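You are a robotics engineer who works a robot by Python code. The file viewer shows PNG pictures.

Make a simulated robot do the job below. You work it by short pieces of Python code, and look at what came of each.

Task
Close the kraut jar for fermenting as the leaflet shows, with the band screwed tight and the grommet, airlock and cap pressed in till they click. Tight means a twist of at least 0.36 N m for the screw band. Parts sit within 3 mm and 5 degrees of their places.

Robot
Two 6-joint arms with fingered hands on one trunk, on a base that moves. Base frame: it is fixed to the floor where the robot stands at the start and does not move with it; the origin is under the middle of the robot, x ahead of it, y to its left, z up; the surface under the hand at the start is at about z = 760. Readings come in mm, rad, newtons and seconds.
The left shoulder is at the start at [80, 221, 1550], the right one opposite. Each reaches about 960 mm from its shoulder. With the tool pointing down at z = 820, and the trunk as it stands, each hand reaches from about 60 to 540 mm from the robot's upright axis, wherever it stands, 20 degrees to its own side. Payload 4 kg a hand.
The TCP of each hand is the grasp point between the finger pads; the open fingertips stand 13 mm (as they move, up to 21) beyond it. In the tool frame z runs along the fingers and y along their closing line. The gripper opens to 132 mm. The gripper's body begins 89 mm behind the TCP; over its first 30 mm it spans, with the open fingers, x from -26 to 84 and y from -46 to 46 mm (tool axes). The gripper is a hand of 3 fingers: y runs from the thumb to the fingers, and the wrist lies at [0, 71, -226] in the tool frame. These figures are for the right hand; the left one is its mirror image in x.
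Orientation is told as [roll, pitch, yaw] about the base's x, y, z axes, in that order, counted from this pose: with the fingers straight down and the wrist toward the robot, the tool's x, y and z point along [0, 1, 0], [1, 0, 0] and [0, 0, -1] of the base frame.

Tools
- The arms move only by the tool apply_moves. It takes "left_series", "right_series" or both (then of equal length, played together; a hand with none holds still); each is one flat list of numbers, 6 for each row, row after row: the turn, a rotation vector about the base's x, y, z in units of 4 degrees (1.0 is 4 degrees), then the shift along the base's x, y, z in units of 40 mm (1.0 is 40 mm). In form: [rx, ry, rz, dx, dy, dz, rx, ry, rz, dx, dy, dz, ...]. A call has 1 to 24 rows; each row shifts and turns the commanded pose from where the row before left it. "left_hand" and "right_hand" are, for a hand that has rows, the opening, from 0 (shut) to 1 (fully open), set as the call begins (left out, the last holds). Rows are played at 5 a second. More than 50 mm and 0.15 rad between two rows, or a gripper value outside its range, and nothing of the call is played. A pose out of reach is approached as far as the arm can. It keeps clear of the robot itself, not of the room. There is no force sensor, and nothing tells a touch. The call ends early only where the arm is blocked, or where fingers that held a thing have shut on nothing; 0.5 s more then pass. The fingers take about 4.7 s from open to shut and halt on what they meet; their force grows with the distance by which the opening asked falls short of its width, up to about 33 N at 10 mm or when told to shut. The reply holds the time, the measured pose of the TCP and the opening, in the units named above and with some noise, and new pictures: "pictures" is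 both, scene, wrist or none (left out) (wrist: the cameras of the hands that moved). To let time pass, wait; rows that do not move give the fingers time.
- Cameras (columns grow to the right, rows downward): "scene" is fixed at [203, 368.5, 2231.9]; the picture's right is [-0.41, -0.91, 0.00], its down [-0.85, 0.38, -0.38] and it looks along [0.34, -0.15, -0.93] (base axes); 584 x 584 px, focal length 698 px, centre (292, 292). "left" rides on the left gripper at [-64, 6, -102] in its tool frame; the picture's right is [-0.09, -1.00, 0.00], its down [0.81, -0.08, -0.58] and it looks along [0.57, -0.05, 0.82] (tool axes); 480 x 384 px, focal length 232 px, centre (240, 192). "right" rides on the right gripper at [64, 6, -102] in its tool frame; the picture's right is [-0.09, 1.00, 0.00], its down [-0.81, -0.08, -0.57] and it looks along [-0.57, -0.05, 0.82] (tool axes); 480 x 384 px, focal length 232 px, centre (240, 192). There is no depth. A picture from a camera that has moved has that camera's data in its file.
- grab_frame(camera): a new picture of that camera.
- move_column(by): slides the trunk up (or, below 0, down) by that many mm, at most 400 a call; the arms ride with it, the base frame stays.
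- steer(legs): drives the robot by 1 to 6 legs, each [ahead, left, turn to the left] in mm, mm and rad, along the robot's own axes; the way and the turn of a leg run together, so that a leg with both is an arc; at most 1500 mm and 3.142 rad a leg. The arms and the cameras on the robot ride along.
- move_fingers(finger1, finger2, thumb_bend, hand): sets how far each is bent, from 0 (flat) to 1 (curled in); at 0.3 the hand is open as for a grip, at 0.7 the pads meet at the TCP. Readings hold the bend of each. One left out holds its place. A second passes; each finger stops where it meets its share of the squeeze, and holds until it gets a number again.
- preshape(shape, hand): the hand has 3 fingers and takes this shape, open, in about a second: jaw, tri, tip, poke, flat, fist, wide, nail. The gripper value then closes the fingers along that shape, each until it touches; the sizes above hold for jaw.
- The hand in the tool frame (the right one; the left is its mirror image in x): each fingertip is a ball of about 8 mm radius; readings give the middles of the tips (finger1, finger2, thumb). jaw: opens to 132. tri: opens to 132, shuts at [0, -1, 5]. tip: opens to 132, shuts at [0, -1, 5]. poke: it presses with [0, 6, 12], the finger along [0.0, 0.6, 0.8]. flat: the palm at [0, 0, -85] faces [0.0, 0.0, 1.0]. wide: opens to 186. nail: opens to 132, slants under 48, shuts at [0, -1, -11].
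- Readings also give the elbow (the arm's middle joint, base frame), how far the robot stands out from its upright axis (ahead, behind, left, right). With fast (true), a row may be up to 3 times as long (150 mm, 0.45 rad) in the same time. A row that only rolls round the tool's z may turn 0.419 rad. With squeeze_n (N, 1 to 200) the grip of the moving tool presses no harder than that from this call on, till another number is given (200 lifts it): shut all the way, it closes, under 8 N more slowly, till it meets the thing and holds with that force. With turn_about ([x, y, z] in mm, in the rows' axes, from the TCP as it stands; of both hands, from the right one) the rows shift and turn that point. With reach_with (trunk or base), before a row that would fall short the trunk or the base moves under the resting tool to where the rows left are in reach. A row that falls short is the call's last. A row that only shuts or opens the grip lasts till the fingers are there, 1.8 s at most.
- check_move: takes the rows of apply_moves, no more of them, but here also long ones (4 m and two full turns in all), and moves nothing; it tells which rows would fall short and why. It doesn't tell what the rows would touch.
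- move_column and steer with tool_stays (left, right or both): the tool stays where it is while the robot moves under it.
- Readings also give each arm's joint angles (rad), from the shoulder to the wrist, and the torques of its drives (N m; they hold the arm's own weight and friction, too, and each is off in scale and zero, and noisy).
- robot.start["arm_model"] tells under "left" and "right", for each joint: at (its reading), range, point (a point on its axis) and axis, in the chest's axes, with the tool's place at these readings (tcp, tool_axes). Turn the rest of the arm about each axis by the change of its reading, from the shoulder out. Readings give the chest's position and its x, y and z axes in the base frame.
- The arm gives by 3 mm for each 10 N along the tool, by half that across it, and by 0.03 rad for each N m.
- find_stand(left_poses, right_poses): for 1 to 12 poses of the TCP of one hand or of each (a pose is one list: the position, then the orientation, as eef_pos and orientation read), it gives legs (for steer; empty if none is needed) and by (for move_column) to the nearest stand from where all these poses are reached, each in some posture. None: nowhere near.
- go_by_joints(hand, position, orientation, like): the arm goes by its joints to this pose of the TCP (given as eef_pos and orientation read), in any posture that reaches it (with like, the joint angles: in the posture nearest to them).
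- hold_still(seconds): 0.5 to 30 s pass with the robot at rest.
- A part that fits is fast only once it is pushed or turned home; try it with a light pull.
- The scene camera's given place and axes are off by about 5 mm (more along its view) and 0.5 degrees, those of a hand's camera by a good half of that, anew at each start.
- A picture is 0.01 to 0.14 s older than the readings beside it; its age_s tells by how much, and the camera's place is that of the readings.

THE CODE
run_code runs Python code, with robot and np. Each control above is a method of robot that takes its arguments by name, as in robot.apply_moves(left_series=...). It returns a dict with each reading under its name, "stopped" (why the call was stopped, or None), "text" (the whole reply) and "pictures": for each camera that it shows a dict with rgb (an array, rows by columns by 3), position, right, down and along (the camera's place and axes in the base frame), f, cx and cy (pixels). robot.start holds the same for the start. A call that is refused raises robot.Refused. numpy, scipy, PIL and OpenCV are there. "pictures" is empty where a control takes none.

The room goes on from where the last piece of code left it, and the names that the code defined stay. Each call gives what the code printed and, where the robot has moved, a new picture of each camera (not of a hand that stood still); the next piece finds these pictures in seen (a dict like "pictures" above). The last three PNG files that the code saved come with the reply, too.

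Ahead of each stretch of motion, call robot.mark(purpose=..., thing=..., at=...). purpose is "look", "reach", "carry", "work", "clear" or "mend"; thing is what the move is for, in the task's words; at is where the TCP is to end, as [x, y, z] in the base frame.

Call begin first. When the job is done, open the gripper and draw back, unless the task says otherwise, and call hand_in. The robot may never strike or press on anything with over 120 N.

Request:
begin()

```text
The code runs in /workdir/runs/start0.
time_s: 0.0
left_eef_pos: [645.8, 213.4, 984.5]
left_orientation: [0.0, 0.002, 0.001]
left_width: 132.1
left_shape: jaw
left_bend: [0.3, 0.3, 0.3]
left_fingertips: [[-12.2, 73.9, 4.8], [11.8, 73.8, 5.0], [0.4, -74.7, 4.5]]
left_joint angles: [-0.01, 0.89, 0.0, 0.405, 0.007, -1.99, 0.01]
left_joint torques: [1.66, 23.69, 0.45, 5.48, 0.15, -0.27, -0.16]
left_elbow: [396.1, 219.5, 1341.7]
right_eef_pos: [641.0, -274.0, 984.7]
right_orientation: [0.001, 0.0, 0.001]
right_width: 131.9
right_shape: jaw
right_bend: [0.3, 0.3, 0.3]
right_fingertips: [[12.1, 74.1, 4.7], [-11.3, 73.6, 4.9], [0.4, -74.9, 4.8]]
right_joint angles: [0.084, 0.85, 0.0, 0.482, -0.059, -2.026, -0.091]
right_joint torques: [0.77, 21.88, -0.28, 4.9, -0.14, -0.49, 0.25]
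right_elbow: [388.3, -245.7, 1331.8]
trunk travel left (down, up): [-803.0, 37.0]
robot x, y, heading: [-1.4, -0.9, -0.004]
stands out: [774.0, 290.0, 293.0, 316.0]
chest position: [7.0, -0.5, 1549.3]
chest axes: [[1.0, 0.0, -0.004], [0.0, 1.0, 0.0002], [0.004, -0.0002, 1.0]]
at 0 s; pictures: scene, right, left
```

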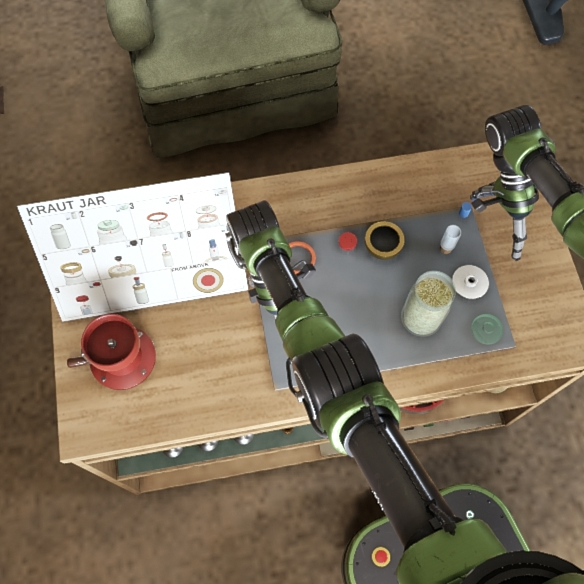

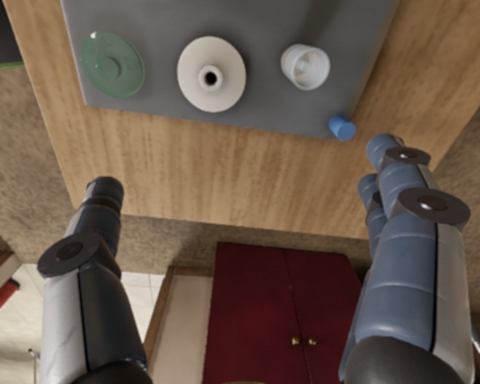

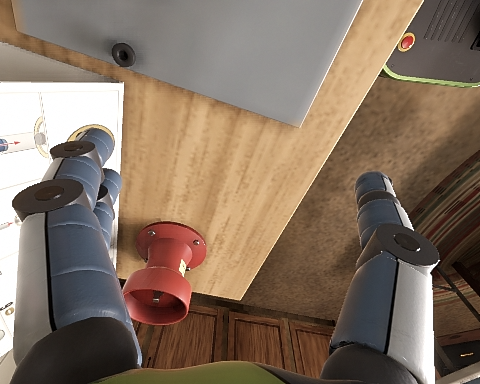

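```python
from PIL import Image
import cv2, json
print(robot.start.keys())
P0=robot.start['pictures']
for k,v in P0.items():
    print(k,{a:b for a,b in v.items() if a!='rgb'})
print(robot.start['arm_model'])
ims=[robot.grab_frame(camera='scene') for i in range(8)]
print(ims[0]['text'])
A=np.mean([i['pictures']['scene']['rgb'].astype(float) for i in ims],0)
def crop(a,x0,y0,x1,y1,s,name):
    im=Image.fromarray(np.clip(a,0,255).astype(np.uint8)[y0:y1,x0:x1]).resize(((x1-x0)*s,(y1-y0)*s),Image.LANCZOS); im.save(name)
crop(A,10,165,260,330,6,'a.png')
crop(A,260,190,530,370,5,'b.png')
```

```text
dict_keys(['stopped', 'text', 'time_s', 'left_eef_pos', 'left_orientation', 'left_width', 'left_shape', 'left_bend', 'left_fingertips', 'left_joint angles', 'left_joint torques', 'left_elbow', 'right_eef_pos', 'right_orientation', 'right_width', 'right_shape', 'right_bend', 'right_fingertips', 'right_joint angles', 'right_joint torques', 'right_elbow', 'trunk travel left (down, up)', 'robot x, y, heading', 'stands out', 'chest position', 'chest axes', 'pictures', 'arm_model'])
scene {'position': array([ 203. ,  368.5, 2231.9]), 'right': array([-0.4062, -0.9138,  0.    ]), 'down': array([-0.8463,  0.3762, -0.3771]), 'along': array([ 0.3446, -0.1532, -0.9262]), 'f': 697.6, 'cx': 292.0, 'cy': 292.0, 'age_s': 0.046}
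right {'position': array([ 647.5, -211.3, 1086.4]), 'right': array([ 0.9957, -0.0931, -0.0035]), 'down': array([-0.0742, -0.8144,  0.5755]), 'along': array([-0.0563, -0.5728, -0.8178]), 'f': 231.9, 'cx': 240.0, 'cy': 192.0, 'age_s': 0.036}
left {'position': array([ 653.9,  150.4, 1086.7]), 'right': array([-9.956e-01, -9.350e-02,  7.000e-04]), 'down': array([-0.0761,  0.8146,  0.5749]), 'along': array([-0.0543,  0.5724, -0.8181]), 'f': 231.9, 'cx': 240.0, 'cy': 192.0, 'age_s': 0.041}
{'left': {'at': [-0.01047, 0.88994, 0.0, 0.40457, 0.00733, -1.9902, 0.011], 'range': [[-1.8675, 1.8675], [-1.15192, 2.16421], [0.0, 0.0], [0.03491, 2.56563], [-2.86234, 2.86234], [-2.00713, 2.00713], [-3.00197, 3.00197]], 'point': [[73.4, 221.1, 104.0], [73.8, 221.1, 0.4], [161.5, 220.2, -70.1], [389.9, 217.8, -204.9], [485.1, 216.8, -270.9], [709.1, 214.4, -333.5], [664.4, 214.4, -387.4]], 'axis': [[-0.004, 0.0002, 1.0], [-0.0105, -0.9999, 0.0001], [0.0, 0.0, 0.0], [-0.0105, -0.9999, 0.0001], [-0.9631, 0.0101, 0.269], [-0.0085, -0.9999, 0.0071], [0.6379, 0.0001, 0.7701]], 'slides': [False, False, False, False, False, False, False], 'tcp': [639.8, 214.4, -559.5], 'tool_axes': [[0.0, 1.0, -0.0001], [1.0, 0.0, 0.0063], [0.0063, -0.0001, -1.0]]}, 'right': {'at': [0.08343, 0.85067, 0.0, 0.48223, -0.05952, -2.02615, -0.09023], 'range': [[-1.8675, 1.8675], [-1.15192, 2.16421], [0.0, 0.0], [0.03491, 2.56563], [-2.86234, 2.86234], [-2.00713, 2.00713], [-3.00197, 3.00197]], 'point': [[73.4, -220.5, 104.1], [73.8, -220.6, 0.5], [158.4, -227.6, -73.4], [380.5, -246.2, -217.1], [477.9, -254.3, -279.4], [703.3, -273.2, -333.3], [658.7, -273.2, -387.2]], 'axis': [[0.004, -0.0002, -1.0], [-0.0834, -0.9965, -0.0002], [0.0, 0.0, 0.0], [-0.0834, -0.9965, -0.0002], [0.9694, -0.0811, -0.2318], [-0.0695, -0.9959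, 0.0577], [-0.6379, -0.0001, -0.7701]], 'slides': [False, False, False, False, False, False, False], 'tcp': [634.0, -273.2, -559.3], 'tool_axes': [[0.0001, 1.0, -0.0002], [1.0, -0.0001, 0.0064], [0.0064, -0.0002, -1.0]]}}
taken
at 0 s; pictures: a.png, b.png
```

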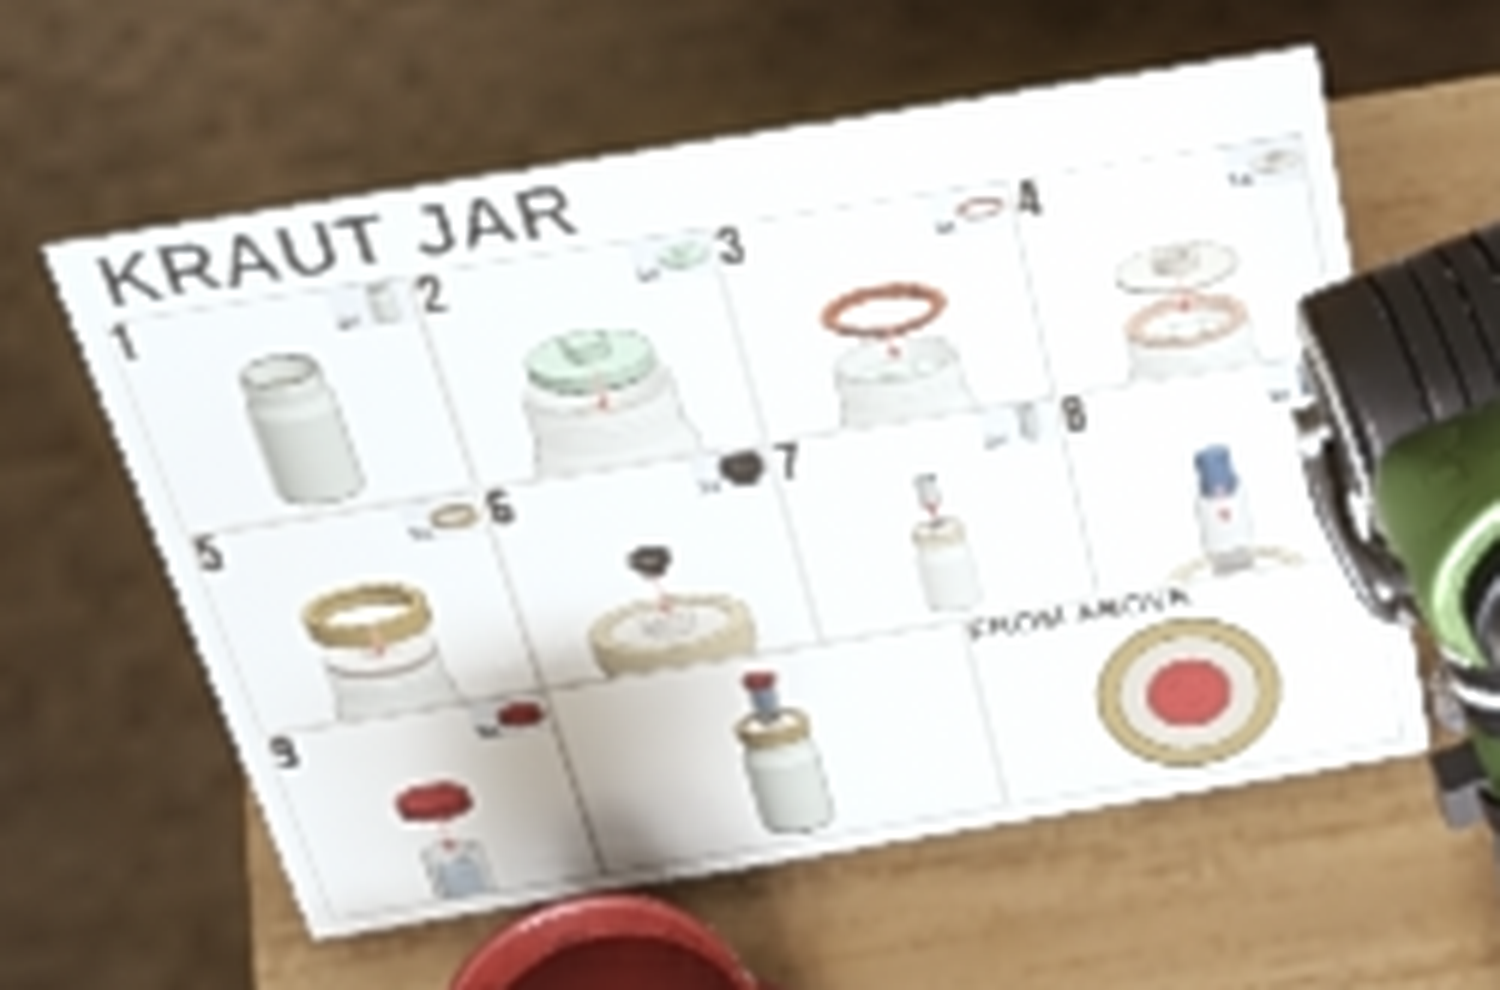

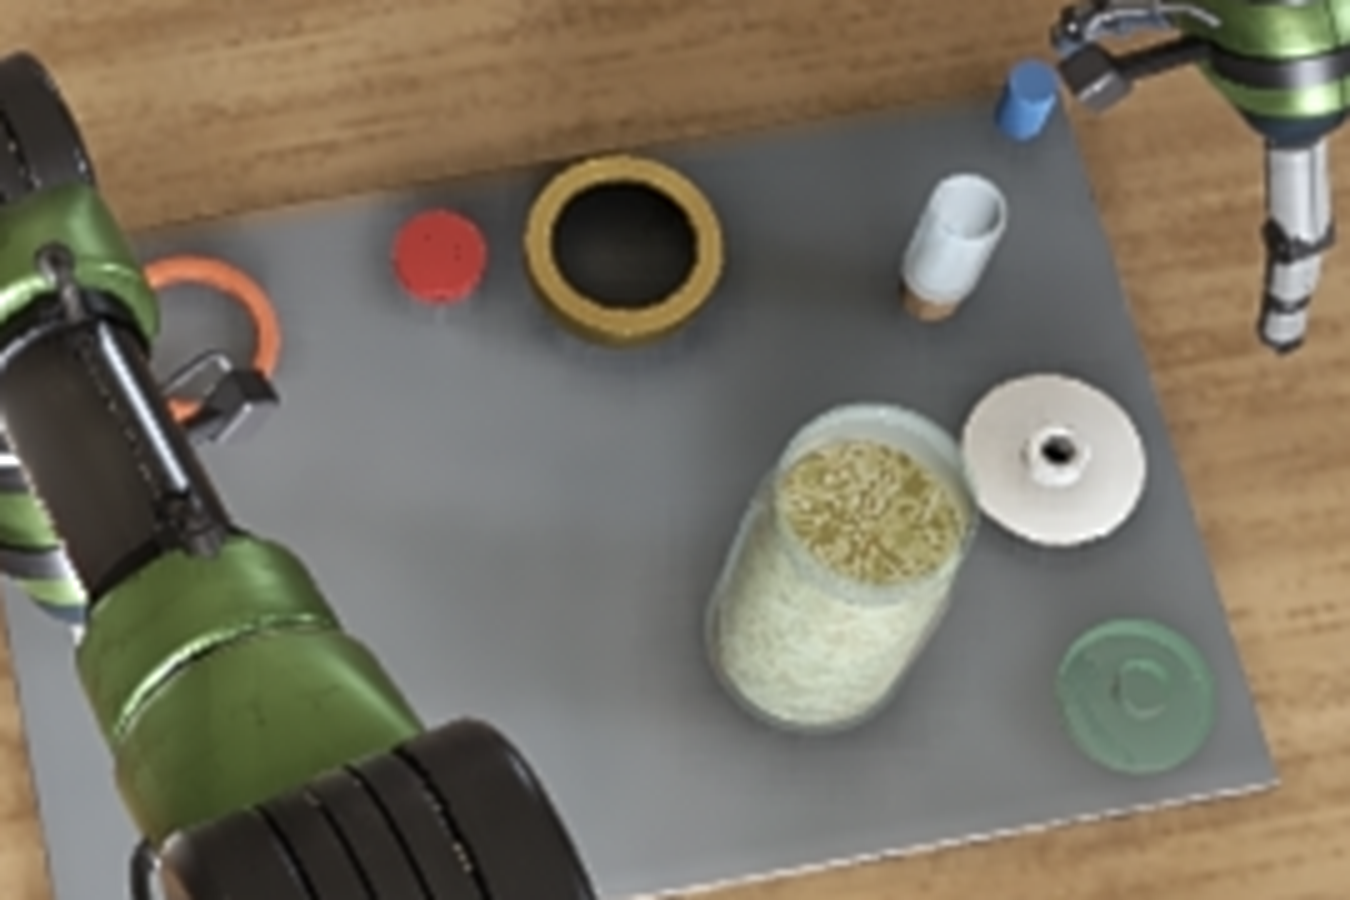

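```python
from scipy.spatial.transform import Rotation as Rot
def grab(c,n=6):
    ims=[robot.grab_frame(camera=c)['pictures'][c] for i in range(n)]
    p=dict(ims[-1]); p['rgb']=np.mean([i['rgb'].astype(float) for i in ims],0)
    for k in ['position','right','down','along']: p[k]=np.mean([i[k] for i in ims],0)
    return p
S0=grab('scene',10);R0=grab('right',10);L0=grab('left',10)
crop(R0['rgb'],60,0,400,170,4,'a.png')
crop(L0['rgb'],0,0,240,260,5,'b.png')
def ray(p,u,v):
    d=p['along']+p['right']*(u-p['cx'])/p['f']+p['down']*(v-p['cy'])/p['f']; return d/np.linalg.norm(d)
def onz(p,u,v,z):
    d=ray(p,u,v); return p['position']+d*(z-p['position'][2])/d[2]
def proj(p,X):
    X=np.asarray(X,float)-p['position']; w=X@p['along']
    return np.stack([p['cx']+p['f']*(X@p['right'])/w,p['cy']+p['f']*(X@p['down'])/w],-1)
def tri(*obs):
    A=np.zeros((3,3));b=np.zeros(3)
    for p,u,v in obs:
        d=ray(p,u,v);M=np.eye(3)-np.outer(d,d);A+=M;b+=M@p['position']
    X=np.linalg.solve(A,b)
    return X,[np.round(proj(p,X)-[u,v],1) for p,u,v in obs]
np.set_printoptions(precision=2,suppress=True,linewidth=160)
# rectify the leaflet
src=np.float32([[10+42/6,165+246/6],[10+1315/6,165+45/6],[10+1430/6,165+748/6],[10+315/6,165+940/6]])-0.5
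H=cv2.getPerspectiveTransform(src,np.float32([[0,0],[1600,0],[1600,1100],[0,1100]]))
w=cv2.warpPerspective(S0['rgb'].astype(np.float32),H,(1600,1100),flags=cv2.INTER_LANCZOS4)
Image.fromarray((np.clip(w/255,0,1)**2.2*255).astype(np.uint8)).save('c.png')
```

```text
at 0 s; pictures: a.png, b.png, c.png
```

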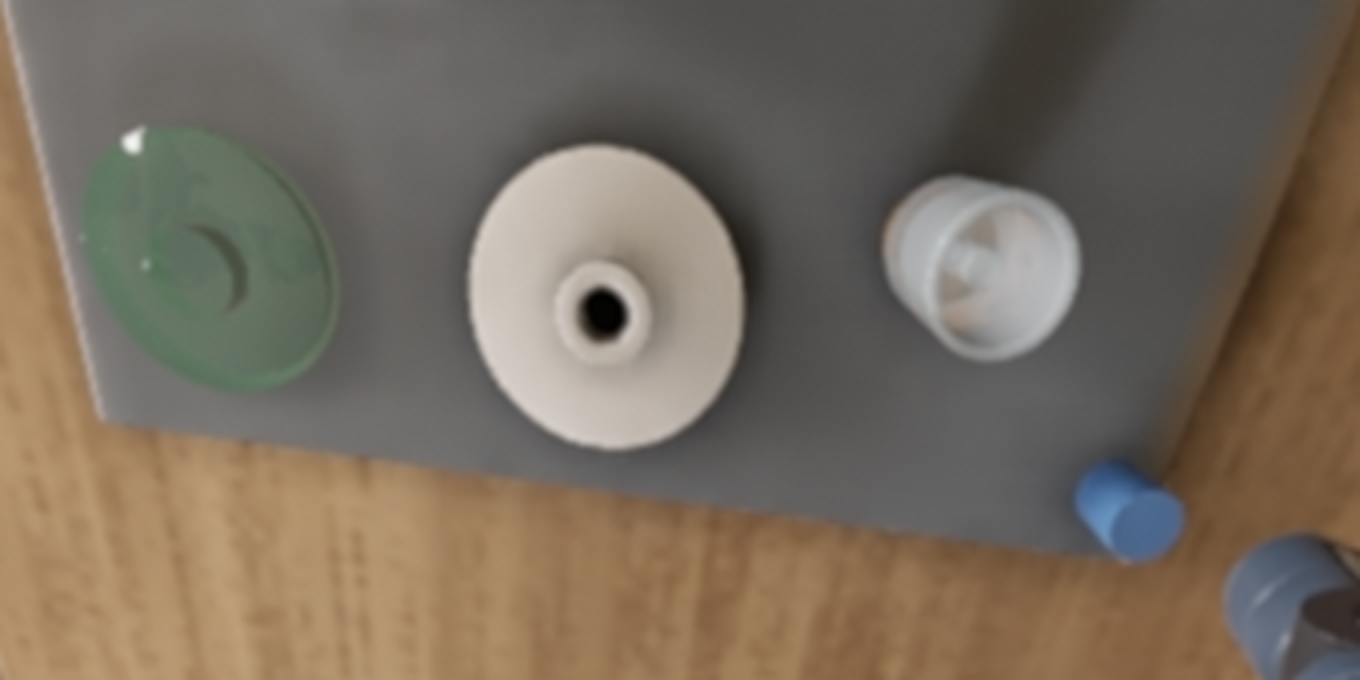

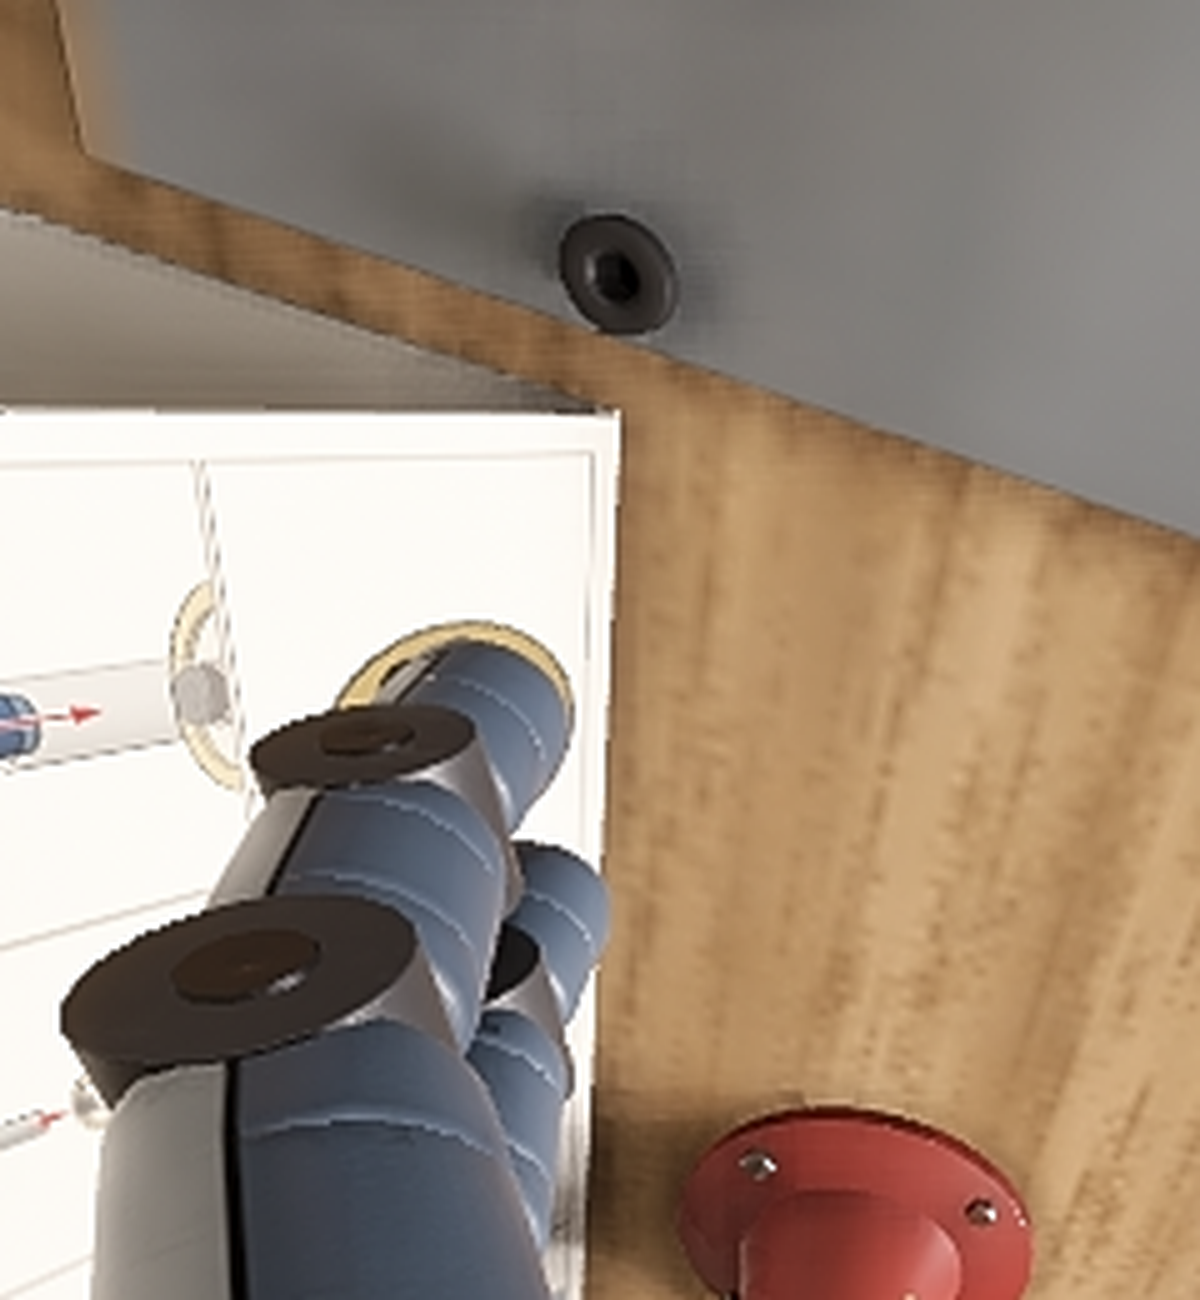

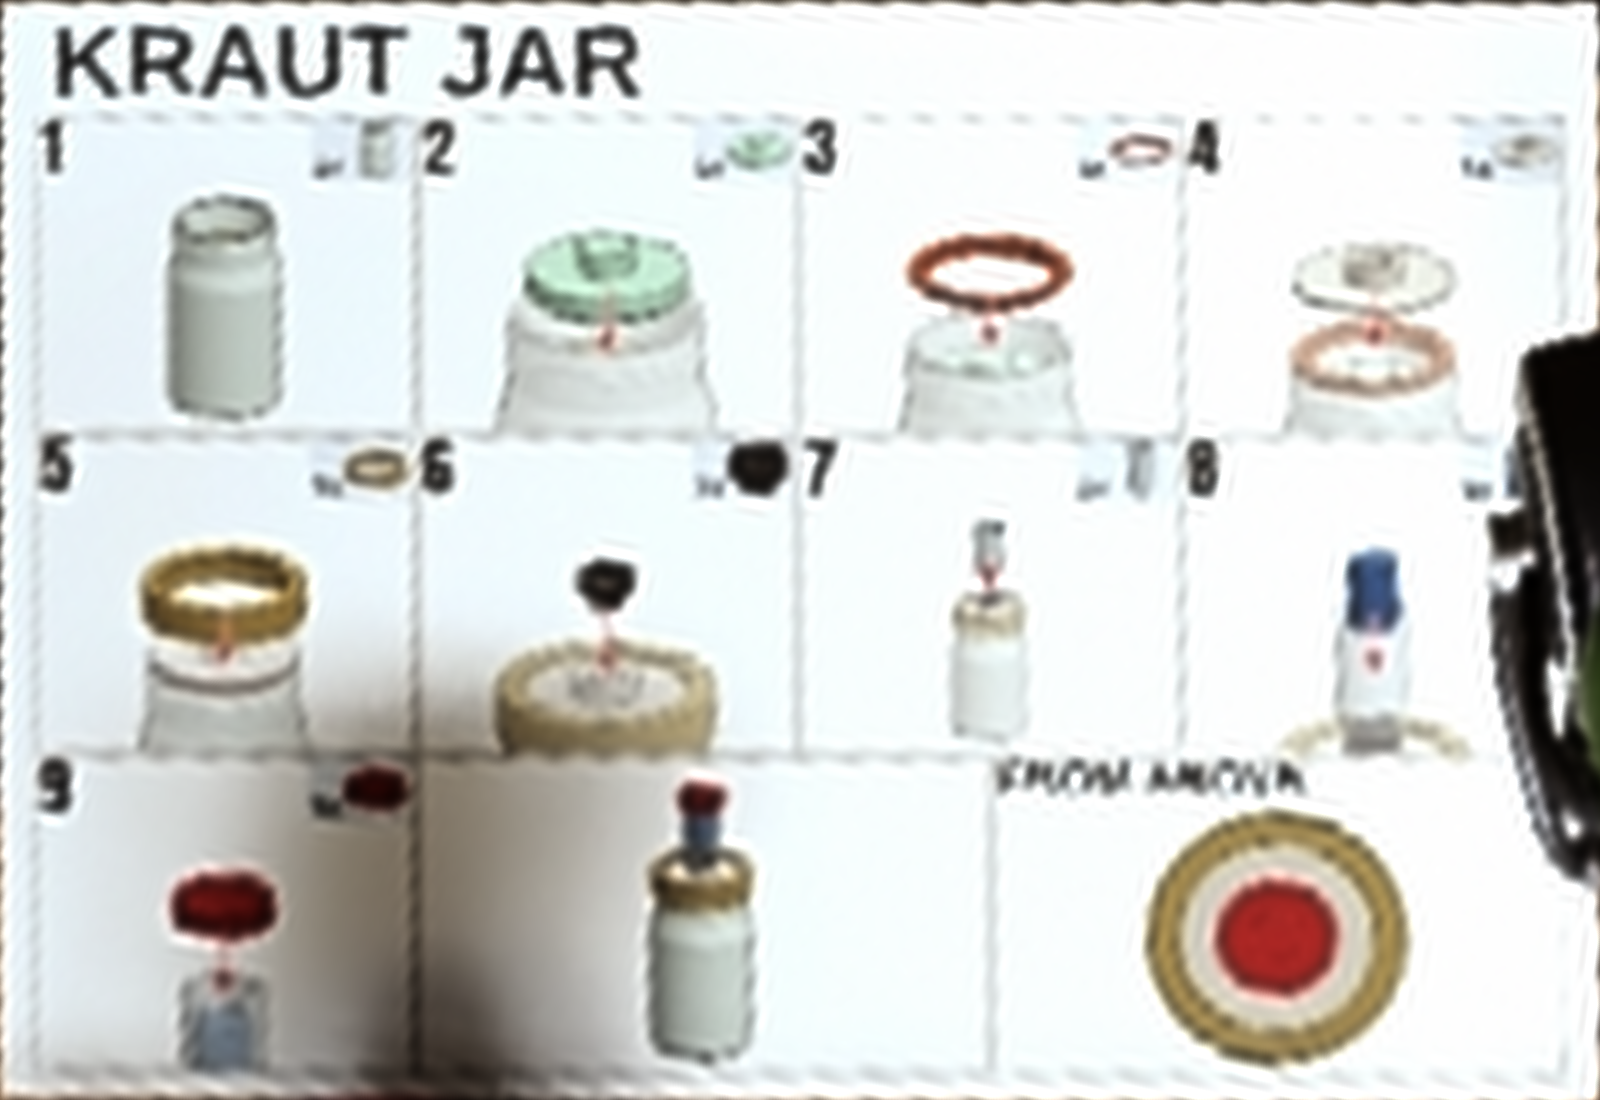

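```python
s=lambda x,y:(S0,260+x/5,190+y/5)
r=lambda x,y:(R0,60+x/4,y/4)
l=lambda x,y:(L0,x/5,y/5)
print('mat corner',tri(s(1279,781),r(103,420)))
print('lid hole',tri(s(1057,450),r(603,312)))
print('knob',tri(s(1143,688),r(190,272)))
print('airlock top',tri(s(968,209),r(1003,275)))
print('float top',tri(s(1033,83),r(1148,524)))
print('lid disc',tri(s(1053,460),r(607,296)))
print('mat corner L',tri((S0,275,388),(L0,300,126)))
for n,o,z in [('grom',l(618,273),775),('cap',s(440,255),775),('band',s(625,245),783),('gasket',s(195,340),765),('jarbase',s(810,630),762)]:
    print(n,onz(*o,z))
for z in [900,920,940,960]: print(z,onz(*s(876,503),z), np.linalg.norm(onz(*s(776,503),z)-onz(*s(976,503),z)))
def dist(a,b,z): return np.linalg.norm(onz(*a,z)-onz(*b,z))
print('lid d',dist(r(468,296),r(745,296),770),'boss',dist(r(556,312),r(651,312),785),'hole',dist(r(578,312),r(628,312),785))
print('weight',dist(s(1057,695),s(1215,695),770),'band',dist(s(526,245),s(724,245),783),dist(s(553,245),s(697,245),783),'cap',dist(s(393,255),s(487,255),775),'gasket',dist(s(195,255),s(195,425),765))
print('airlock',dist(r(927,275),r(1080,275),850),'float',dist(r(1112,524),r(1184,524),800),'grom',dist(l(560,273),l(678,273),775))
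crop(S0['rgb'],390,190,520,350,9,'a.png')
```

```text
mat corner (array([ 431.16, -274.48,  762.37]), [array([ 0.6, -0.2]), array([ 0., -1.])])
lid hole (array([ 606.4 , -256.71,  775.1 ]), [array([0., 0.]), array([ 0.1, -0. ])])
knob (array([ 489.34, -233.13,  781.74]), [array([ 0.5, -0. ]), array([ 0.2, -1. ])])
airlock top (array([ 707.5 , -248.23,  843.74]), [array([-0.6, -0.6]), array([-2.1,  1. ])])
float top (array([ 762.39, -321.14,  817.12]), [array([ 0.1, -1. ]), array([-1.7, -1.1])])
lid disc (array([ 606.19, -255.03,  766.04]), [array([-0.7, -0.1]), array([-0.6,  1.2])])
mat corner L (array([559.55, 251.28, 770.26]), [array([-0.6, -0.2]), array([ 0.7, -0.7])])
grom [785.81 187.16 775.  ]
cap [809.12 -43.39 775.  ]
band [ 775.66 -121.6   783.  ]
gasket [819.88  76.51 765.  ]
jarbase [ 578.29 -117.54  762.  ]
900 [ 581.39 -123.04  900.  ] 82.5242599324321
920 [ 575.71 -115.66  920.  ] 81.28506389770828
940 [ 570.02 -108.28  940.  ] 80.04586786298451
960 [ 564.34 -100.9   960.  ] 78.80667182826068
lid d 85.14166122421807 boss 28.067498977049706 hole 14.77241825852216
weight 69.9876068655912 band 91.63782819349464 66.64569323163226 cap 43.69240710952271 gasket 86.76105971220953
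airlock 34.636836276396544 float 22.86217034471676 grom 27.35874294389846
at 0 s; pictures: a.png
```

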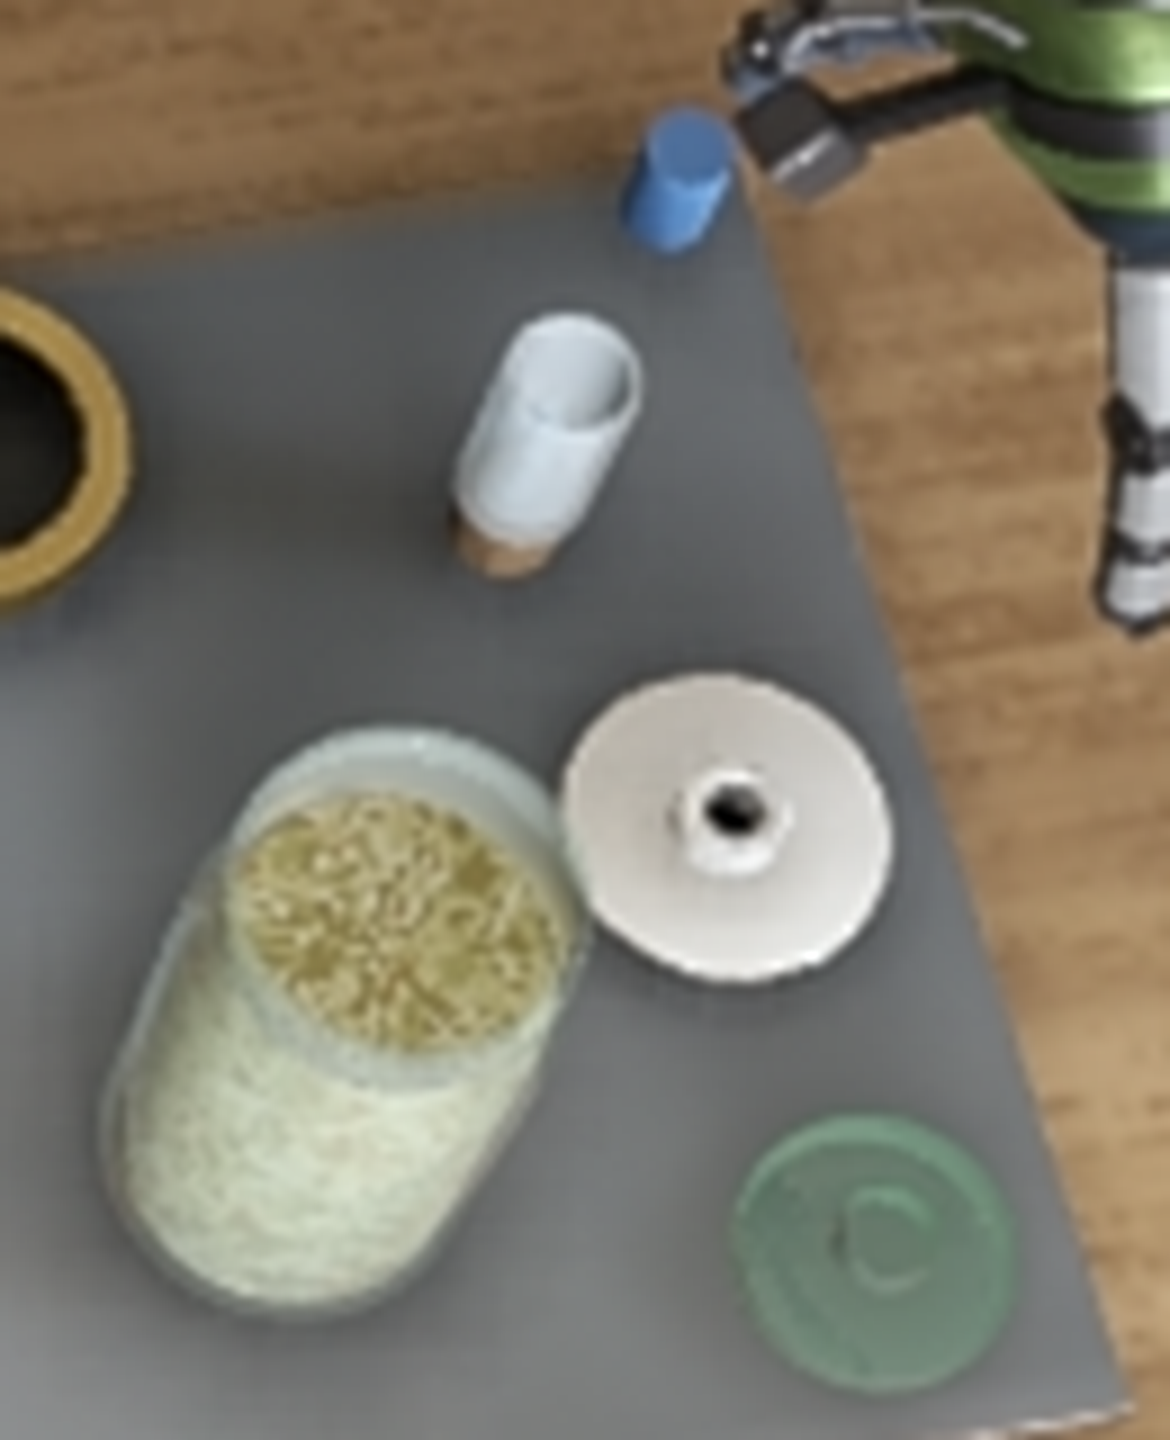

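```python
from scipy.optimize import least_squares
AM=robot.start['arm_model']
R_REF=np.array([[0,1,0],[1,0,0],[0,0,-1.]]).T
def Rrpy(o): return Rot.from_euler('xyz',o).as_matrix()@R_REF
def rpy(R): return Rot.from_matrix(R@R_REF.T).as_euler('xyz')
def fk_chest(h,q):
    m=AM[h];R=np.eye(3);t=np.zeros(3);pts=[]
    for i in range(7):
        a=np.array(m['axis'][i]);p=np.array(m['point'][i])
        pts.append(R@p+t)
        if np.linalg.norm(a)<.5: continue
        Ri=Rot.from_rotvec(a/np.linalg.norm(a)*(q[i]-m['at'][i])).as_matrix()
        t=R@(p-Ri@p)+t;R=R@Ri
    return R@np.array(m['tcp'])+t,R@np.array(m['tool_axes']).T,pts
def fk(h,q,cp,ca):
    p,R,pts=fk_chest(h,q);C=np.array(ca).T
    return C@p+cp,C@R,[C@x+cp for x in pts]
st=robot.start
for h in ['left','right']:
    print(fk(h,st[h+'_joint angles'],np.array(st['chest position']),st['chest axes'])[:2])
idx=[0,1,3,4,5,6]
def ik(h,pos,R,q0,cp,ca):
    m=AM[h];lo=np.array([m['range'][i][0] for i in idx]);hi=np.array([m['range'][i][1] for i in idx])
    def f(x):
        q=np.zeros(7);q[idx]=x;p,Rr,_=fk(h,q,cp,ca)
        return np.r_[(p-pos),200*Rot.from_matrix(Rr@R.T).as_rotvec()]
    s_=least_squares(f,np.clip(np.array(q0)[idx],lo+1e-3,hi-1e-3),bounds=(lo,hi),max_nfev=40)
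    q=np.zeros(7);q[idx]=s_.x
    return q,np.linalg.norm(s_.fun),np.min(np.minimum(s_.x-lo,hi-s_.x))
print('table edge',onz(S0,60,460,760),onz(S0,583,369,760),onz(S0,420,399,760), 'far',onz(S0,240,177,760),onz(S0,480,143,760))
print('base',onz(S0,480,485,300),onz(S0,350,540,300))
cp0=np.array(st['chest position']);ca0=st['chest axes']
T={'weight':[489,-233,780],'jar':[577,-117,920],'jarhi':[577,-117,1050],'lid':[606,-256,775],'airlock':[707,-248,830],'float':[762,-321,800],'band':[776,-122,775],'cap':[809,-43,775],'gasket':[820,77,770],'grom':[786,187,775]}
import time
t0=time.time()
for h,sg in [('right',1),('left',-1)]:
  for dz in [0,-120]:
    print(h,dz)
    for n,p in T.items():
        if h=='left' and p[1]<-200: continue
        out=[]
        for sgn in [-1,1]:
            q=st[h+'_joint angles'];o=[]
            for y in range(0,181,30):
                q,e,mg=ik(h,np.array(p),Rrpy([0,0,np.radians(sgn*y)]),q,cp0+[0,0,dz],ca0)
                o.append('%4d:%s'%(sgn*y,'%.1f'%mg if e<1 else ' - '))
            out+= o[::-1] if sgn<0 else o[1:]
        print('%8s'%n,' '.join(out))
print(time.time()-t0)
```

```text
(array([644.8 , 214.26, 987.41]), array([[ 0.,  1.,  0.],
       [ 1., -0., -0.],
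       [-0.,  0., -1.]]))
(array([ 638.32, -273.68,  986.96]), array([[ 0.,  1.,  0.],
       [ 1., -0.,  0.],
       [ 0.,  0., -1.]]))
table edge [602.27 717.73 760.  ] [ 327.32 -381.06  760.  ] [412.8  -25.14 760.  ] far [1079.28  117.91  760.  ] [ 926.88 -466.64  760.  ]
base [ 204.86 -185.25  300.  ] [221.16 194.61 300.  ]
right 0
  weight -180: -  -150: -  -120: -   -90: -   -60: -   -30:0.3    0: -    30:0.3   60:0.5   90:0.7  120:1.0  150:0.9  180: - 
     jar -180: -  -150:0.3 -120:0.8  -90:0.5  -60:0.3  -30:0.1    0:0.0   30:0.0   60:0.1   90:0.3  120:0.6  150:0.8  180:0.2
   jarhi -180: -  -150: -  -120: -   -90: -   -60: -   -30: -     0: -    30: -    60: -    90: -   120: -   150: -   180: - 
     lid -180: -  -150:0.2 -120: -   -90: -   -60: -   -30: -     0: -    30: -    60: -    90: -   120: -   150:0.0  180: - 
 airlock -180: -  -150: -  -120: -   -90: -   -60: -   -30: -     0: -    30: -    60: -    90: -   120: -   150: -   180: - 
   float -180: -  -150: -  -120: -   -90: -   -60: -   -30: -     0: -    30: -    60: -    90: -   120: -   150: -   180: - 
    band -180: -  -150: -  -120: -   -90: -   -60: -   -30: -     0: -    30: -    60: -    90: -   120: -   150: -   180: - 
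     cap -180: -  -150: -  -120: -   -90: -   -60: -   -30: -     0: -    30: -    60: -    90: -   120: -   150: -   180: - 
  gasket -180: -  -150: -  -120: -   -90: -   -60: -   -30: -     0: -    30: -    60: -    90: -   120: -   150: -   180: - 
    grom -180: -  -150: -  -120: -   -90: -   -60: -   -30: -     0: -    30: -    60: -    90: -   120: -   150: -   180: - 
right -120
  weight -180: -  -150:0.7 -120:0.7  -90:0.3  -60:0.1  -30: -     0: -    30: -    60:0.1   90:0.4  120:0.7  150:0.6  180: - 
     jar -180: -  -150: -  -120: -   -90: -   -60: -   -30: -     0: -    30: -    60: -    90: -   120: -   150: -   180: - 
   jarhi -180: -  -150: -  -120: -   -90: -   -60: -   -30: -     0: -    30: -    60: -    90: -   120: -   150: -   180: - 
     lid -180: -  -150: -  -120: -   -90: -   -60: -   -30: -     0: -    30: -    60: -    90: -   120: -   150: -   180: - 
 airlock -180: -  -150: -  -120: -   -90: -   -60: -   -30: -     0: -    30: -    60: -    90: -   120: -   150: -   180: - 
   float -180: -  -150: -  -120: -   -90: -   -60: -   -30: -     0: -    30: -    60: -    90: -   120: -   150: -   180: - 
    band -180: -  -150: -  -120: -   -90: -   -60: -   -30: -     0: -    30: -    60: -    90: -   120: -   150: -   180: - 
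     cap -180: -  -150: -  -120: -   -90: -   -60: -   -30: -     0: -    30: -    60: -    90: -   120: -   150: -   180: - 
  gasket -180: -  -150: -  -120: -   -90: -   -60: -   -30: -     0: -    30: -    60: -    90: -   120: -   150: -   180: - 
    grom -180: -  -150: -  -120: -   -90: -   -60: -   -30: -     0: -    30: -    60: -    90: -   120: -   150: -   180: - 
left 0
     jar -180: -  -150: -  -120: -   -90: -   -60: -   -30: -     0: -    30: -    60: -    90: -   120: -   150: -   180: - 
   jarhi -180: -  -150: -  -120: -   -90: -   -60:0.0  -30: -     0: -    30:0.1   60:0.3   90:0.6  120:0.4  150: -   180: - 
    band -180: -  -150: -  -120: -   -90: -   -60: -   -30: -     0: -    30: -    60: -    90: -   120: -   150: -   180: - 
     cap -180: -  -150: -  -120: -   -90: -   -60: -   -30: -     0: -    30: -    60: -    90: -   120: -   150: -   180: - 
  gasket -180: -  -150: -  -120: -   -90: -   -60: -   -30: -     0: -    30: -    60: -    90: -   120: -   150: -   180: - 
    grom -180: -  -150: -  -120: -   -90: -   -60: -   -30: -     0: -    30: -    60: -    90: -   120: -   150: -   180: - 
left -120
     jar -180: -  -150: -  -120: -   -90: -   -60: -   -30: -     0:0.0   30: -    60: -    90: -   120: -   150: -   180: - 
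   jarhi -180: -  -150: -  -120: -   -90: -   -60: -   -30: -     0: -    30: -    60: -    90: -   120: -   150: -   180: - 
    band -180: -  -150: -  -120: -   -90: -   -60: -   -30: -     0: -    30: -    60: -    90: -   120: -   150: -   180: - 
     cap -180: -  -150: -  -120: -   -90: -   -60: -   -30: -     0: -    30: -    60: -    90: -   120: -   150: -   180: - 
  gasket -180: -  -150: -  -120: -   -90: -   -60: -   -30: -     0: -    30: -    60: -    90: -   120: -   150: -   180: - 
    grom -180: -  -150: -  -120: -   -90: -   -60: -   -30: -     0: -    30: -    60: -    90: -   120: -   150: -   180: - 
7.676013469696045
at 0 s; pictures: none, as the robot has not moved
```

```python
def rv(a,t):
    a=np.asarray(a,float);a=a/np.linalg.norm(a);K=np.array([[0,-a[2],a[1]],[a[2],0,-a[0]],[-a[1],a[0],0]])
    return np.eye(3)+np.sin(t)*K+(1-np.cos(t))*K@K
def wrap(a): return (a+np.pi)%(2*np.pi)-np.pi
def sang(a,b,n):
    a=a-n*(a@n);b=b-n*(b@n);return np.arctan2(np.cross(a,b)@n,a@b)
KM={}
for h in AM:
    m=AM[h];P=np.array(m['point']);Ax=np.array(m['axis']);Ax=Ax/np.maximum(np.linalg.norm(Ax,axis=1),1e-9)[:,None]
    R0_=np.array(m['tool_axes']).T
    KM[h]=dict(P=P,A=Ax,R0=R0_,w=R0_.T@(P[5]-np.array(m['tcp'])),at=np.array(m['at']),lo=np.array(m['range'])[:,0],hi=np.array(m['range'])[:,1])
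def aik(h,pos,R,cp,C,flip=False):
    k=KM[h];P=k['P'];A=k['A']
    p=C.T@(np.asarray(pos,float)-cp);Rc=C.T@R
    W=p+Rc@k['w'];S=P[1]
    d0=sang(P[5]-S,W-S,A[0]);Ra=rv(A[0],d0)
    L1=np.linalg.norm(P[3]-S);L2=np.linalg.norm(P[5]-P[3]);D=np.linalg.norm(W-S)
    c=(D*D-L1*L1-L2*L2)/(2*L1*L2)
    if abs(c)>1: return None,-(D-L1-L2)/100-.2
    e0=sang(P[3]-S,P[5]-P[3],A[3]);d3=np.arccos(c)-e0
    W1=P[3]+rv(A[3],d3)@(P[5]-P[3])
    d1=sang(W1-S,Ra.T@(W-S),A[1])
    R3=Ra@rv(A[1],d1)@rv(A[3],d3)
    M=R3.T@Rc@k['R0'].T
    z=M@A[6]
    b0=sang(A[4],A[6],A[5]);b=np.arccos(np.clip(z@A[4],-1,1))*np.sign(b0)*(-1 if flip else 1)
    d5=wrap(b-b0)
    d4=sang(rv(A[5],d5)@A[6],z,A[4])
    M6=(rv(A[4],d4)@rv(A[5],d5)).T@M
    d6=sang(A[5],M6@A[5],A[6])
    q=wrap(k['at']+np.array([d0,d1,0,d3,d4,d5,d6]))
    mg=np.minimum(q-k['lo'],k['hi']-q)[idx].min()
    return q,min(mg,np.arccos(c)-0.1)
C0=np.array(ca0).T
print(aik('right',st['right_eef_pos'],R_REF,cp0,C0),aik('right',st['right_eef_pos'],R_REF,cp0,C0,True))
def table(cp,C,hs=('right','left'),T=T):
  for h in hs:
    print(h,'   ',' '.join('%5d'%y for y in range(-180,181,30)))
    for n,p in T.items():
        print('%8s'%n,' '.join('%5.1f'%aik(h,p,Rrpy([0,0,np.radians(y)]),cp,C)[1] for y in range(-180,181,30)))
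table(cp0,C0);table(cp0+[0,0,-120],C0);table(cp0+[100,0,-80],C0)
for y in range(-180,181,30): print(y,aik('right',T['jar'],Rrpy([0,0,np.radians(y)]),cp0,C0))
```

```text
(array([ 0.08,  0.89,  0.  ,  0.39, -0.06, -1.98, -0.09]), np.float64(0.030382144096006147)) (array([0.08, 0.89, 0.  , 0.39, 3.08, 1.98, 3.05]), np.float64(-0.2206320653579037))
right      -180  -150  -120   -90   -60   -30     0    30    60    90   120   150   180
  weight  -0.1   0.8   0.7   0.5   0.3   0.0  -0.2   0.1   0.3   0.6   0.7   0.8  -0.1
     jar   0.2   0.3   0.8   0.5   0.3   0.1   0.0   0.0   0.1   0.3   0.6   0.8   0.2
   jarhi   0.1   0.2   0.5   0.2  -0.0  -0.3  -0.4  -0.4  -0.2   0.0   0.3   0.6   0.1
     lid   0.1  -0.2  -0.4  -0.7  -0.9  -1.1  -1.1  -1.0  -0.8  -0.6  -0.4   0.1   0.1
 airlock  -0.4  -0.5  -0.7  -1.0  -1.3  -1.5  -1.5  -1.5  -1.3  -1.0  -0.7  -0.5  -0.4
   float  -1.1  -1.2  -1.5  -1.8  -2.0  -2.2  -2.2  -2.1  -1.9  -1.6  -1.3  -1.1  -1.1
    band  -1.4  -1.4  -1.6  -1.9  -2.1  -2.4  -2.5  -2.4  -2.3  -2.0  -1.7  -1.5  -1.4
     cap  -1.7  -1.7  -1.9  -2.2  -2.5  -2.7  -2.8  -2.8  -2.7  -2.4  -2.1  -1.9  -1.7
  gasket  -2.2  -2.1  -2.3  -2.5  -2.8  -3.1  -3.2  -3.3  -3.2  -2.9  -2.6  -2.4  -2.2
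    grom  -2.3  -2.2  -2.3  -2.5  -2.8  -3.1  -3.3  -3.4  -3.3  -3.1  -2.8  -2.5  -2.3
left      -180  -150  -120   -90   -60   -30     0    30    60    90   120   150   180
  weight  -0.8  -1.1  -1.4  -1.6  -1.7  -1.7  -1.5  -1.3  -1.0  -0.8  -0.7  -0.7  -0.8
     jar   0.6   0.4  -0.3  -0.6  -0.8  -0.8  -0.7  -0.5  -0.2   0.5   0.6  -0.0   0.6
   jarhi   0.5   0.5   0.2   0.0  -0.0  -0.2  -0.0   0.1   0.3   0.6   0.4  -0.1   0.5
     lid  -1.6  -1.8  -2.1  -2.4  -2.5  -2.5  -2.4  -2.2  -1.9  -1.6  -1.4  -1.4  -1.6
 airlock  -1.8  -2.0  -2.3  -2.6  -2.8  -2.8  -2.7  -2.5  -2.2  -1.9  -1.7  -1.7  -1.8
   float  -2.7  -2.9  -3.3  -3.5  -3.7  -3.8  -3.6  -3.4  -3.1  -2.8  -2.6  -2.6  -2.7
    band  -2.0  -2.2  -2.5  -2.8  -3.0  -3.1  -3.0  -2.8  -2.6  -2.3  -2.0  -1.9  -2.0
     cap  -2.0  -2.1  -2.4  -2.7  -2.9  -3.1  -3.0  -2.9  -2.6  -2.3  -2.1  -1.9  -2.0
  gasket  -1.8  -1.9  -2.2  -2.5  -2.7  -2.9  -2.9  -2.8  -2.5  -2.3  -2.0  -1.8  -1.8
    grom  -1.4  -1.5  -1.7  -2.0  -2.3  -2.4  -2.5  -2.4  -2.2  -1.9  -1.7  -1.5  -1.4
right      -180  -150  -120   -90   -60   -30     0    30    60    90   120   150   180
  weight  -0.1   0.7   0.7   0.3   0.1  -0.1  -0.2  -0.1   0.1   0.4   0.7   0.6  -0.1
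     jar   0.1   0.2   0.5   0.3  -0.0  -0.3  -0.4  -0.4  -0.2   0.0   0.3   0.6   0.1
   jarhi   0.0   0.1   0.3   0.0  -0.3  -0.5  -0.7  -0.7  -0.5  -0.2   0.1   0.3   0.0
     lid  -0.0   0.7   0.7   0.5   0.2  -0.3  -0.3  -0.3   0.3   0.6   0.8   0.6  -0.0
 airlock  -0.1   0.6   0.3  -0.3  -0.6  -0.8  -0.9  -0.8  -0.6  -0.3   0.4   0.6  -0.1
   float  -0.4  -0.5  -0.8  -1.1  -1.4  -1.5  -1.6  -1.5  -1.2  -0.9  -0.6  -0.4  -0.4
    band  -0.6  -0.7  -0.9  -1.2  -1.5  -1.7  -1.8  -1.8  -1.6  -1.3  -1.0  -0.8  -0.6
     cap  -1.0  -1.0  -1.2  -1.5  -1.8  -2.1  -2.2  -2.2  -2.1  -1.8  -1.5  -1.2  -1.0
  gasket  -1.5  -1.5  -1.6  -1.9  -2.2  -2.5  -2.6  -2.7  -2.6  -2.3  -2.0  -1.7  -1.5
    grom  -1.7  -1.6  -1.7  -1.9  -2.2  -2.5  -2.7  -2.8  -2.8  -2.5  -2.2  -1.9  -1.7
left      -180  -150  -120   -90   -60   -30     0    30    60    90   120   150   180
  weight   0.3  -0.3  -0.6  -0.9  -1.0  -1.0  -0.8  -0.6  -0.3   0.4   0.2   0.4   0.3
     jar   0.6   0.5   0.3   0.1  -0.2  -0.3   0.0   0.1   0.3   0.6   0.4  -0.0   0.6
   jarhi   0.4   0.3   0.0  -0.2  -0.4  -0.5  -0.4  -0.2   0.1   0.3   0.3  -0.1   0.4
     lid  -0.8  -1.1  -1.4  -1.7  -1.9  -1.9  -1.7  -1.5  -1.2  -0.9  -0.7  -0.7  -0.8
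 airlock  -1.2  -1.4  -1.8  -2.1  -2.3  -2.3  -2.2  -1.9  -1.6  -1.3  -1.1  -1.0  -1.2
   float  -2.1  -2.4  -2.7  -3.0  -3.2  -3.2  -3.1  -2.8  -2.5  -2.2  -2.0  -2.0  -2.1
    band  -1.3  -1.5  -1.8  -2.1  -2.4  -2.5  -2.4  -2.2  -1.9  -1.6  -1.3  -1.2  -1.3
     cap  -1.3  -1.5  -1.8  -2.1  -2.3  -2.5  -2.4  -2.3  -2.0  -1.7  -1.4  -1.2  -1.3
  gasket  -1.1  -1.2  -1.5  -1.8  -2.1  -2.3  -2.3  -2.2  -1.9  -1.6  -1.3  -1.1  -1.1
    grom  -0.7  -0.8  -1.0  -1.3  -1.6  -1.8  -1.9  -1.8  -1.6  -1.3  -0.9  -0.7  -0.7
right      -180  -150  -120   -90   -60   -30     0    30    60    90   120   150   180
  weight  -0.1   0.8   0.7   0.4   0.1  -0.1  -0.1  -0.0   0.2   0.4   0.8   0.7  -0.1
     jar   0.2   0.2   0.6   0.3  -0.0  -0.3  -0.4  -0.4  -0.3  -0.0   0.3   0.6   0.2
   jarhi   0.1   0.1   0.3   0.0  -0.3  -0.6  -0.8  -0.8  -0.5  -0.3   0.0   0.3   0.1
     lid   0.0   0.8   0.8   0.4   0.2   0.1   0.0   0.1   0.3   0.5   0.9   0.6   0.0
 airlock  -0.1   0.7   0.7   0.5   0.3  -0.2  -0.3   0.1   0.3   0.5   0.8   0.6  -0.1
   float   0.2   0.4  -0.2  -0.5  -0.8  -0.9  -0.9  -0.8  -0.6  -0.3   0.3   0.5   0.2
    band   0.2   0.2  -0.3  -0.6  -0.9  -1.1  -1.2  -1.2  -1.0  -0.8  -0.5  -0.2   0.2
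     cap  -0.5  -0.5  -0.6  -0.9  -1.2  -1.4  -1.6  -1.6  -1.5  -1.2  -0.9  -0.7  -0.5
  gasket  -1.0  -0.9  -1.0  -1.3  -1.6  -1.8  -2.0  -2.1  -2.0  -1.8  -1.5  -1.2  -1.0
    grom  -1.2  -1.1  -1.1  -1.4  -1.7  -2.0  -2.2  -2.3  -2.2  -2.0  -1.7  -1.4  -1.2
left      -180  -150  -120   -90   -60   -30     0    30    60    90   120   150   180
  weight   0.5   0.1  -0.4  -0.6  -0.7  -0.7  -0.5  -0.2   0.4   0.6  -0.0   0.6   0.5
     jar   0.7   0.4   0.2  -0.1  -0.2  -0.2  -0.1   0.1   0.4   0.6   0.3   0.1   0.7
   jarhi   0.4   0.2  -0.1  -0.4  -0.6  -0.6  -0.4  -0.2   0.1   0.3   0.2   0.0   0.4
     lid  -0.6  -0.8  -1.1  -1.4  -1.5  -1.5  -1.3  -1.1  -0.8  -0.5  -0.4  -0.4  -0.6
 airlock  -0.7  -1.0  -1.3  -1.6  -1.7  -1.8  -1.6  -1.4  -1.1  -0.8  -0.6  -0.6  -0.7
   float  -1.7  -1.9  -2.3  -2.5  -2.7  -2.7  -2.6  -2.3  -2.0  -1.7  -1.5  -1.5  -1.7
    band  -0.8  -1.0  -1.3  -1.6  -1.8  -1.9  -1.8  -1.6  -1.3  -1.0  -0.8  -0.7  -0.8
     cap  -0.7  -0.9  -1.2  -1.5  -1.7  -1.8  -1.8  -1.6  -1.4  -1.1  -0.8  -0.7  -0.7
  gasket  -0.5  -0.7  -0.9  -1.2  -1.5  -1.6  -1.6  -1.5  -1.3  -1.0  -0.7  -0.5  -0.5
    grom  -0.0  -0.2  -0.4  -0.7  -1.0  -1.2  -1.2  -1.1  -0.9  -0.7  -0.4   0.1  -0.0
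-180 (array([-0.24,  0.16,  0.  ,  1.41, -0.2 , -0.89, -2.83]), np.float64(0.1707067205825017))
-150 (array([-0.16,  0.16,  0.  ,  1.4 ,  0.29, -0.92,  2.67]), np.float64(0.3275705274773353))
-120 (array([-0.09,  0.23,  0.  ,  1.31,  0.61, -1.17,  2.05]), np.float64(0.8394952526559991))
-90 (array([-0.07,  0.33,  0.  ,  1.17,  0.7 , -1.47,  1.58]), np.float64(0.533747999064913))
-60 (array([-0.08,  0.46,  0.  ,  0.98,  0.63, -1.74,  1.14]), np.float64(0.2667156208954711))
-30 (array([-0.12,  0.57,  0.  ,  0.78,  0.42, -1.92,  0.68]), np.float64(0.09025479832177563))
0 (array([-0.18,  0.65,  0.  ,  0.65,  0.13, -1.99,  0.19]), np.float64(0.020785051024764023))
30 (array([-0.25,  0.64,  0.  ,  0.67, -0.19, -1.98, -0.29]), np.float64(0.027868167441930325))
60 (array([-0.3 ,  0.55,  0.  ,  0.82, -0.48, -1.89, -0.78]), np.float64(0.11847952787556659))
90 (array([-0.34,  0.43,  0.  ,  1.02, -0.66, -1.69, -1.23]), np.float64(0.3168974664993054))
120 (array([-0.34,  0.31,  0.  ,  1.2 , -0.7 , -1.41, -1.67]), np.float64(0.597242241325918))
150 (array([-0.31,  0.21,  0.  ,  1.34, -0.56, -1.11, -2.17]), np.float64(0.8362388446437126))
180 (array([-0.24,  0.16,  0.  ,  1.41, -0.2 , -0.89, -2.83]), np.float64(0.17070672058250214))
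at 0 s; pictures: none, as the robot has not moved
```

```python
X,_=tri((S0,381,556),(L0,406,42));print(X,_)
zb=X[2]-15
for uv in [(345,560),(352,535),(372,519),(440,491),(470,484),(495,493),(512,520),(526,550)]: print(uv,onz(S0,*uv,zb))
n=np.array([.970,-.243,0])
for uv,z in [((60,460),760),((583,369),760),((140,492),0),((140,492),60),((505,426),0),((505,426),60),((420,408),450),((210,450),450)]: X=onz(S0,*uv,z);print(uv,X,X@n)
crop(S0['rgb'],30,340,584,584,3,'a.png')
```

```text
[152.39 134.22 256.1 ] [array([-0.4,  0.1]), array([ 0.3, -0.5])]
(345, 560) [181.83 223.34 241.1 ]
(352, 535) [230.98 178.84 241.1 ]
(372, 519) [245.95 111.18 241.1 ]
(440, 491) [235.74 -93.21 241.1 ]
(470, 484) [ 218.52 -178.15  241.1 ]
(495, 493) [ 169.43 -229.25  241.1 ]
(512, 520) [  88.99 -235.56  241.1 ]
(526, 550) [   7.5 -230.4  241.1]
(60, 460) [602.27 717.73 760.  ] 409.79617244804984
(583, 369) [ 327.32 -381.06  760.  ] 410.09562106068523
(140, 492) [614.02 700.3    0.  ] 425.4244683430065
(140, 492) [602.97 691.38  60.  ] 416.8740861123597
(505, 426) [ 332.65 -435.97    0.  ] 428.6115336525569
(505, 426) [ 329.17 -414.34   60.  ] 419.9754737846626
(420, 408) [436.06 -96.95 450.  ] 446.5367628174338
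(210, 450) [556.47 437.94 450.  ] 433.35435821344896
at 0 s; pictures: a.png
```

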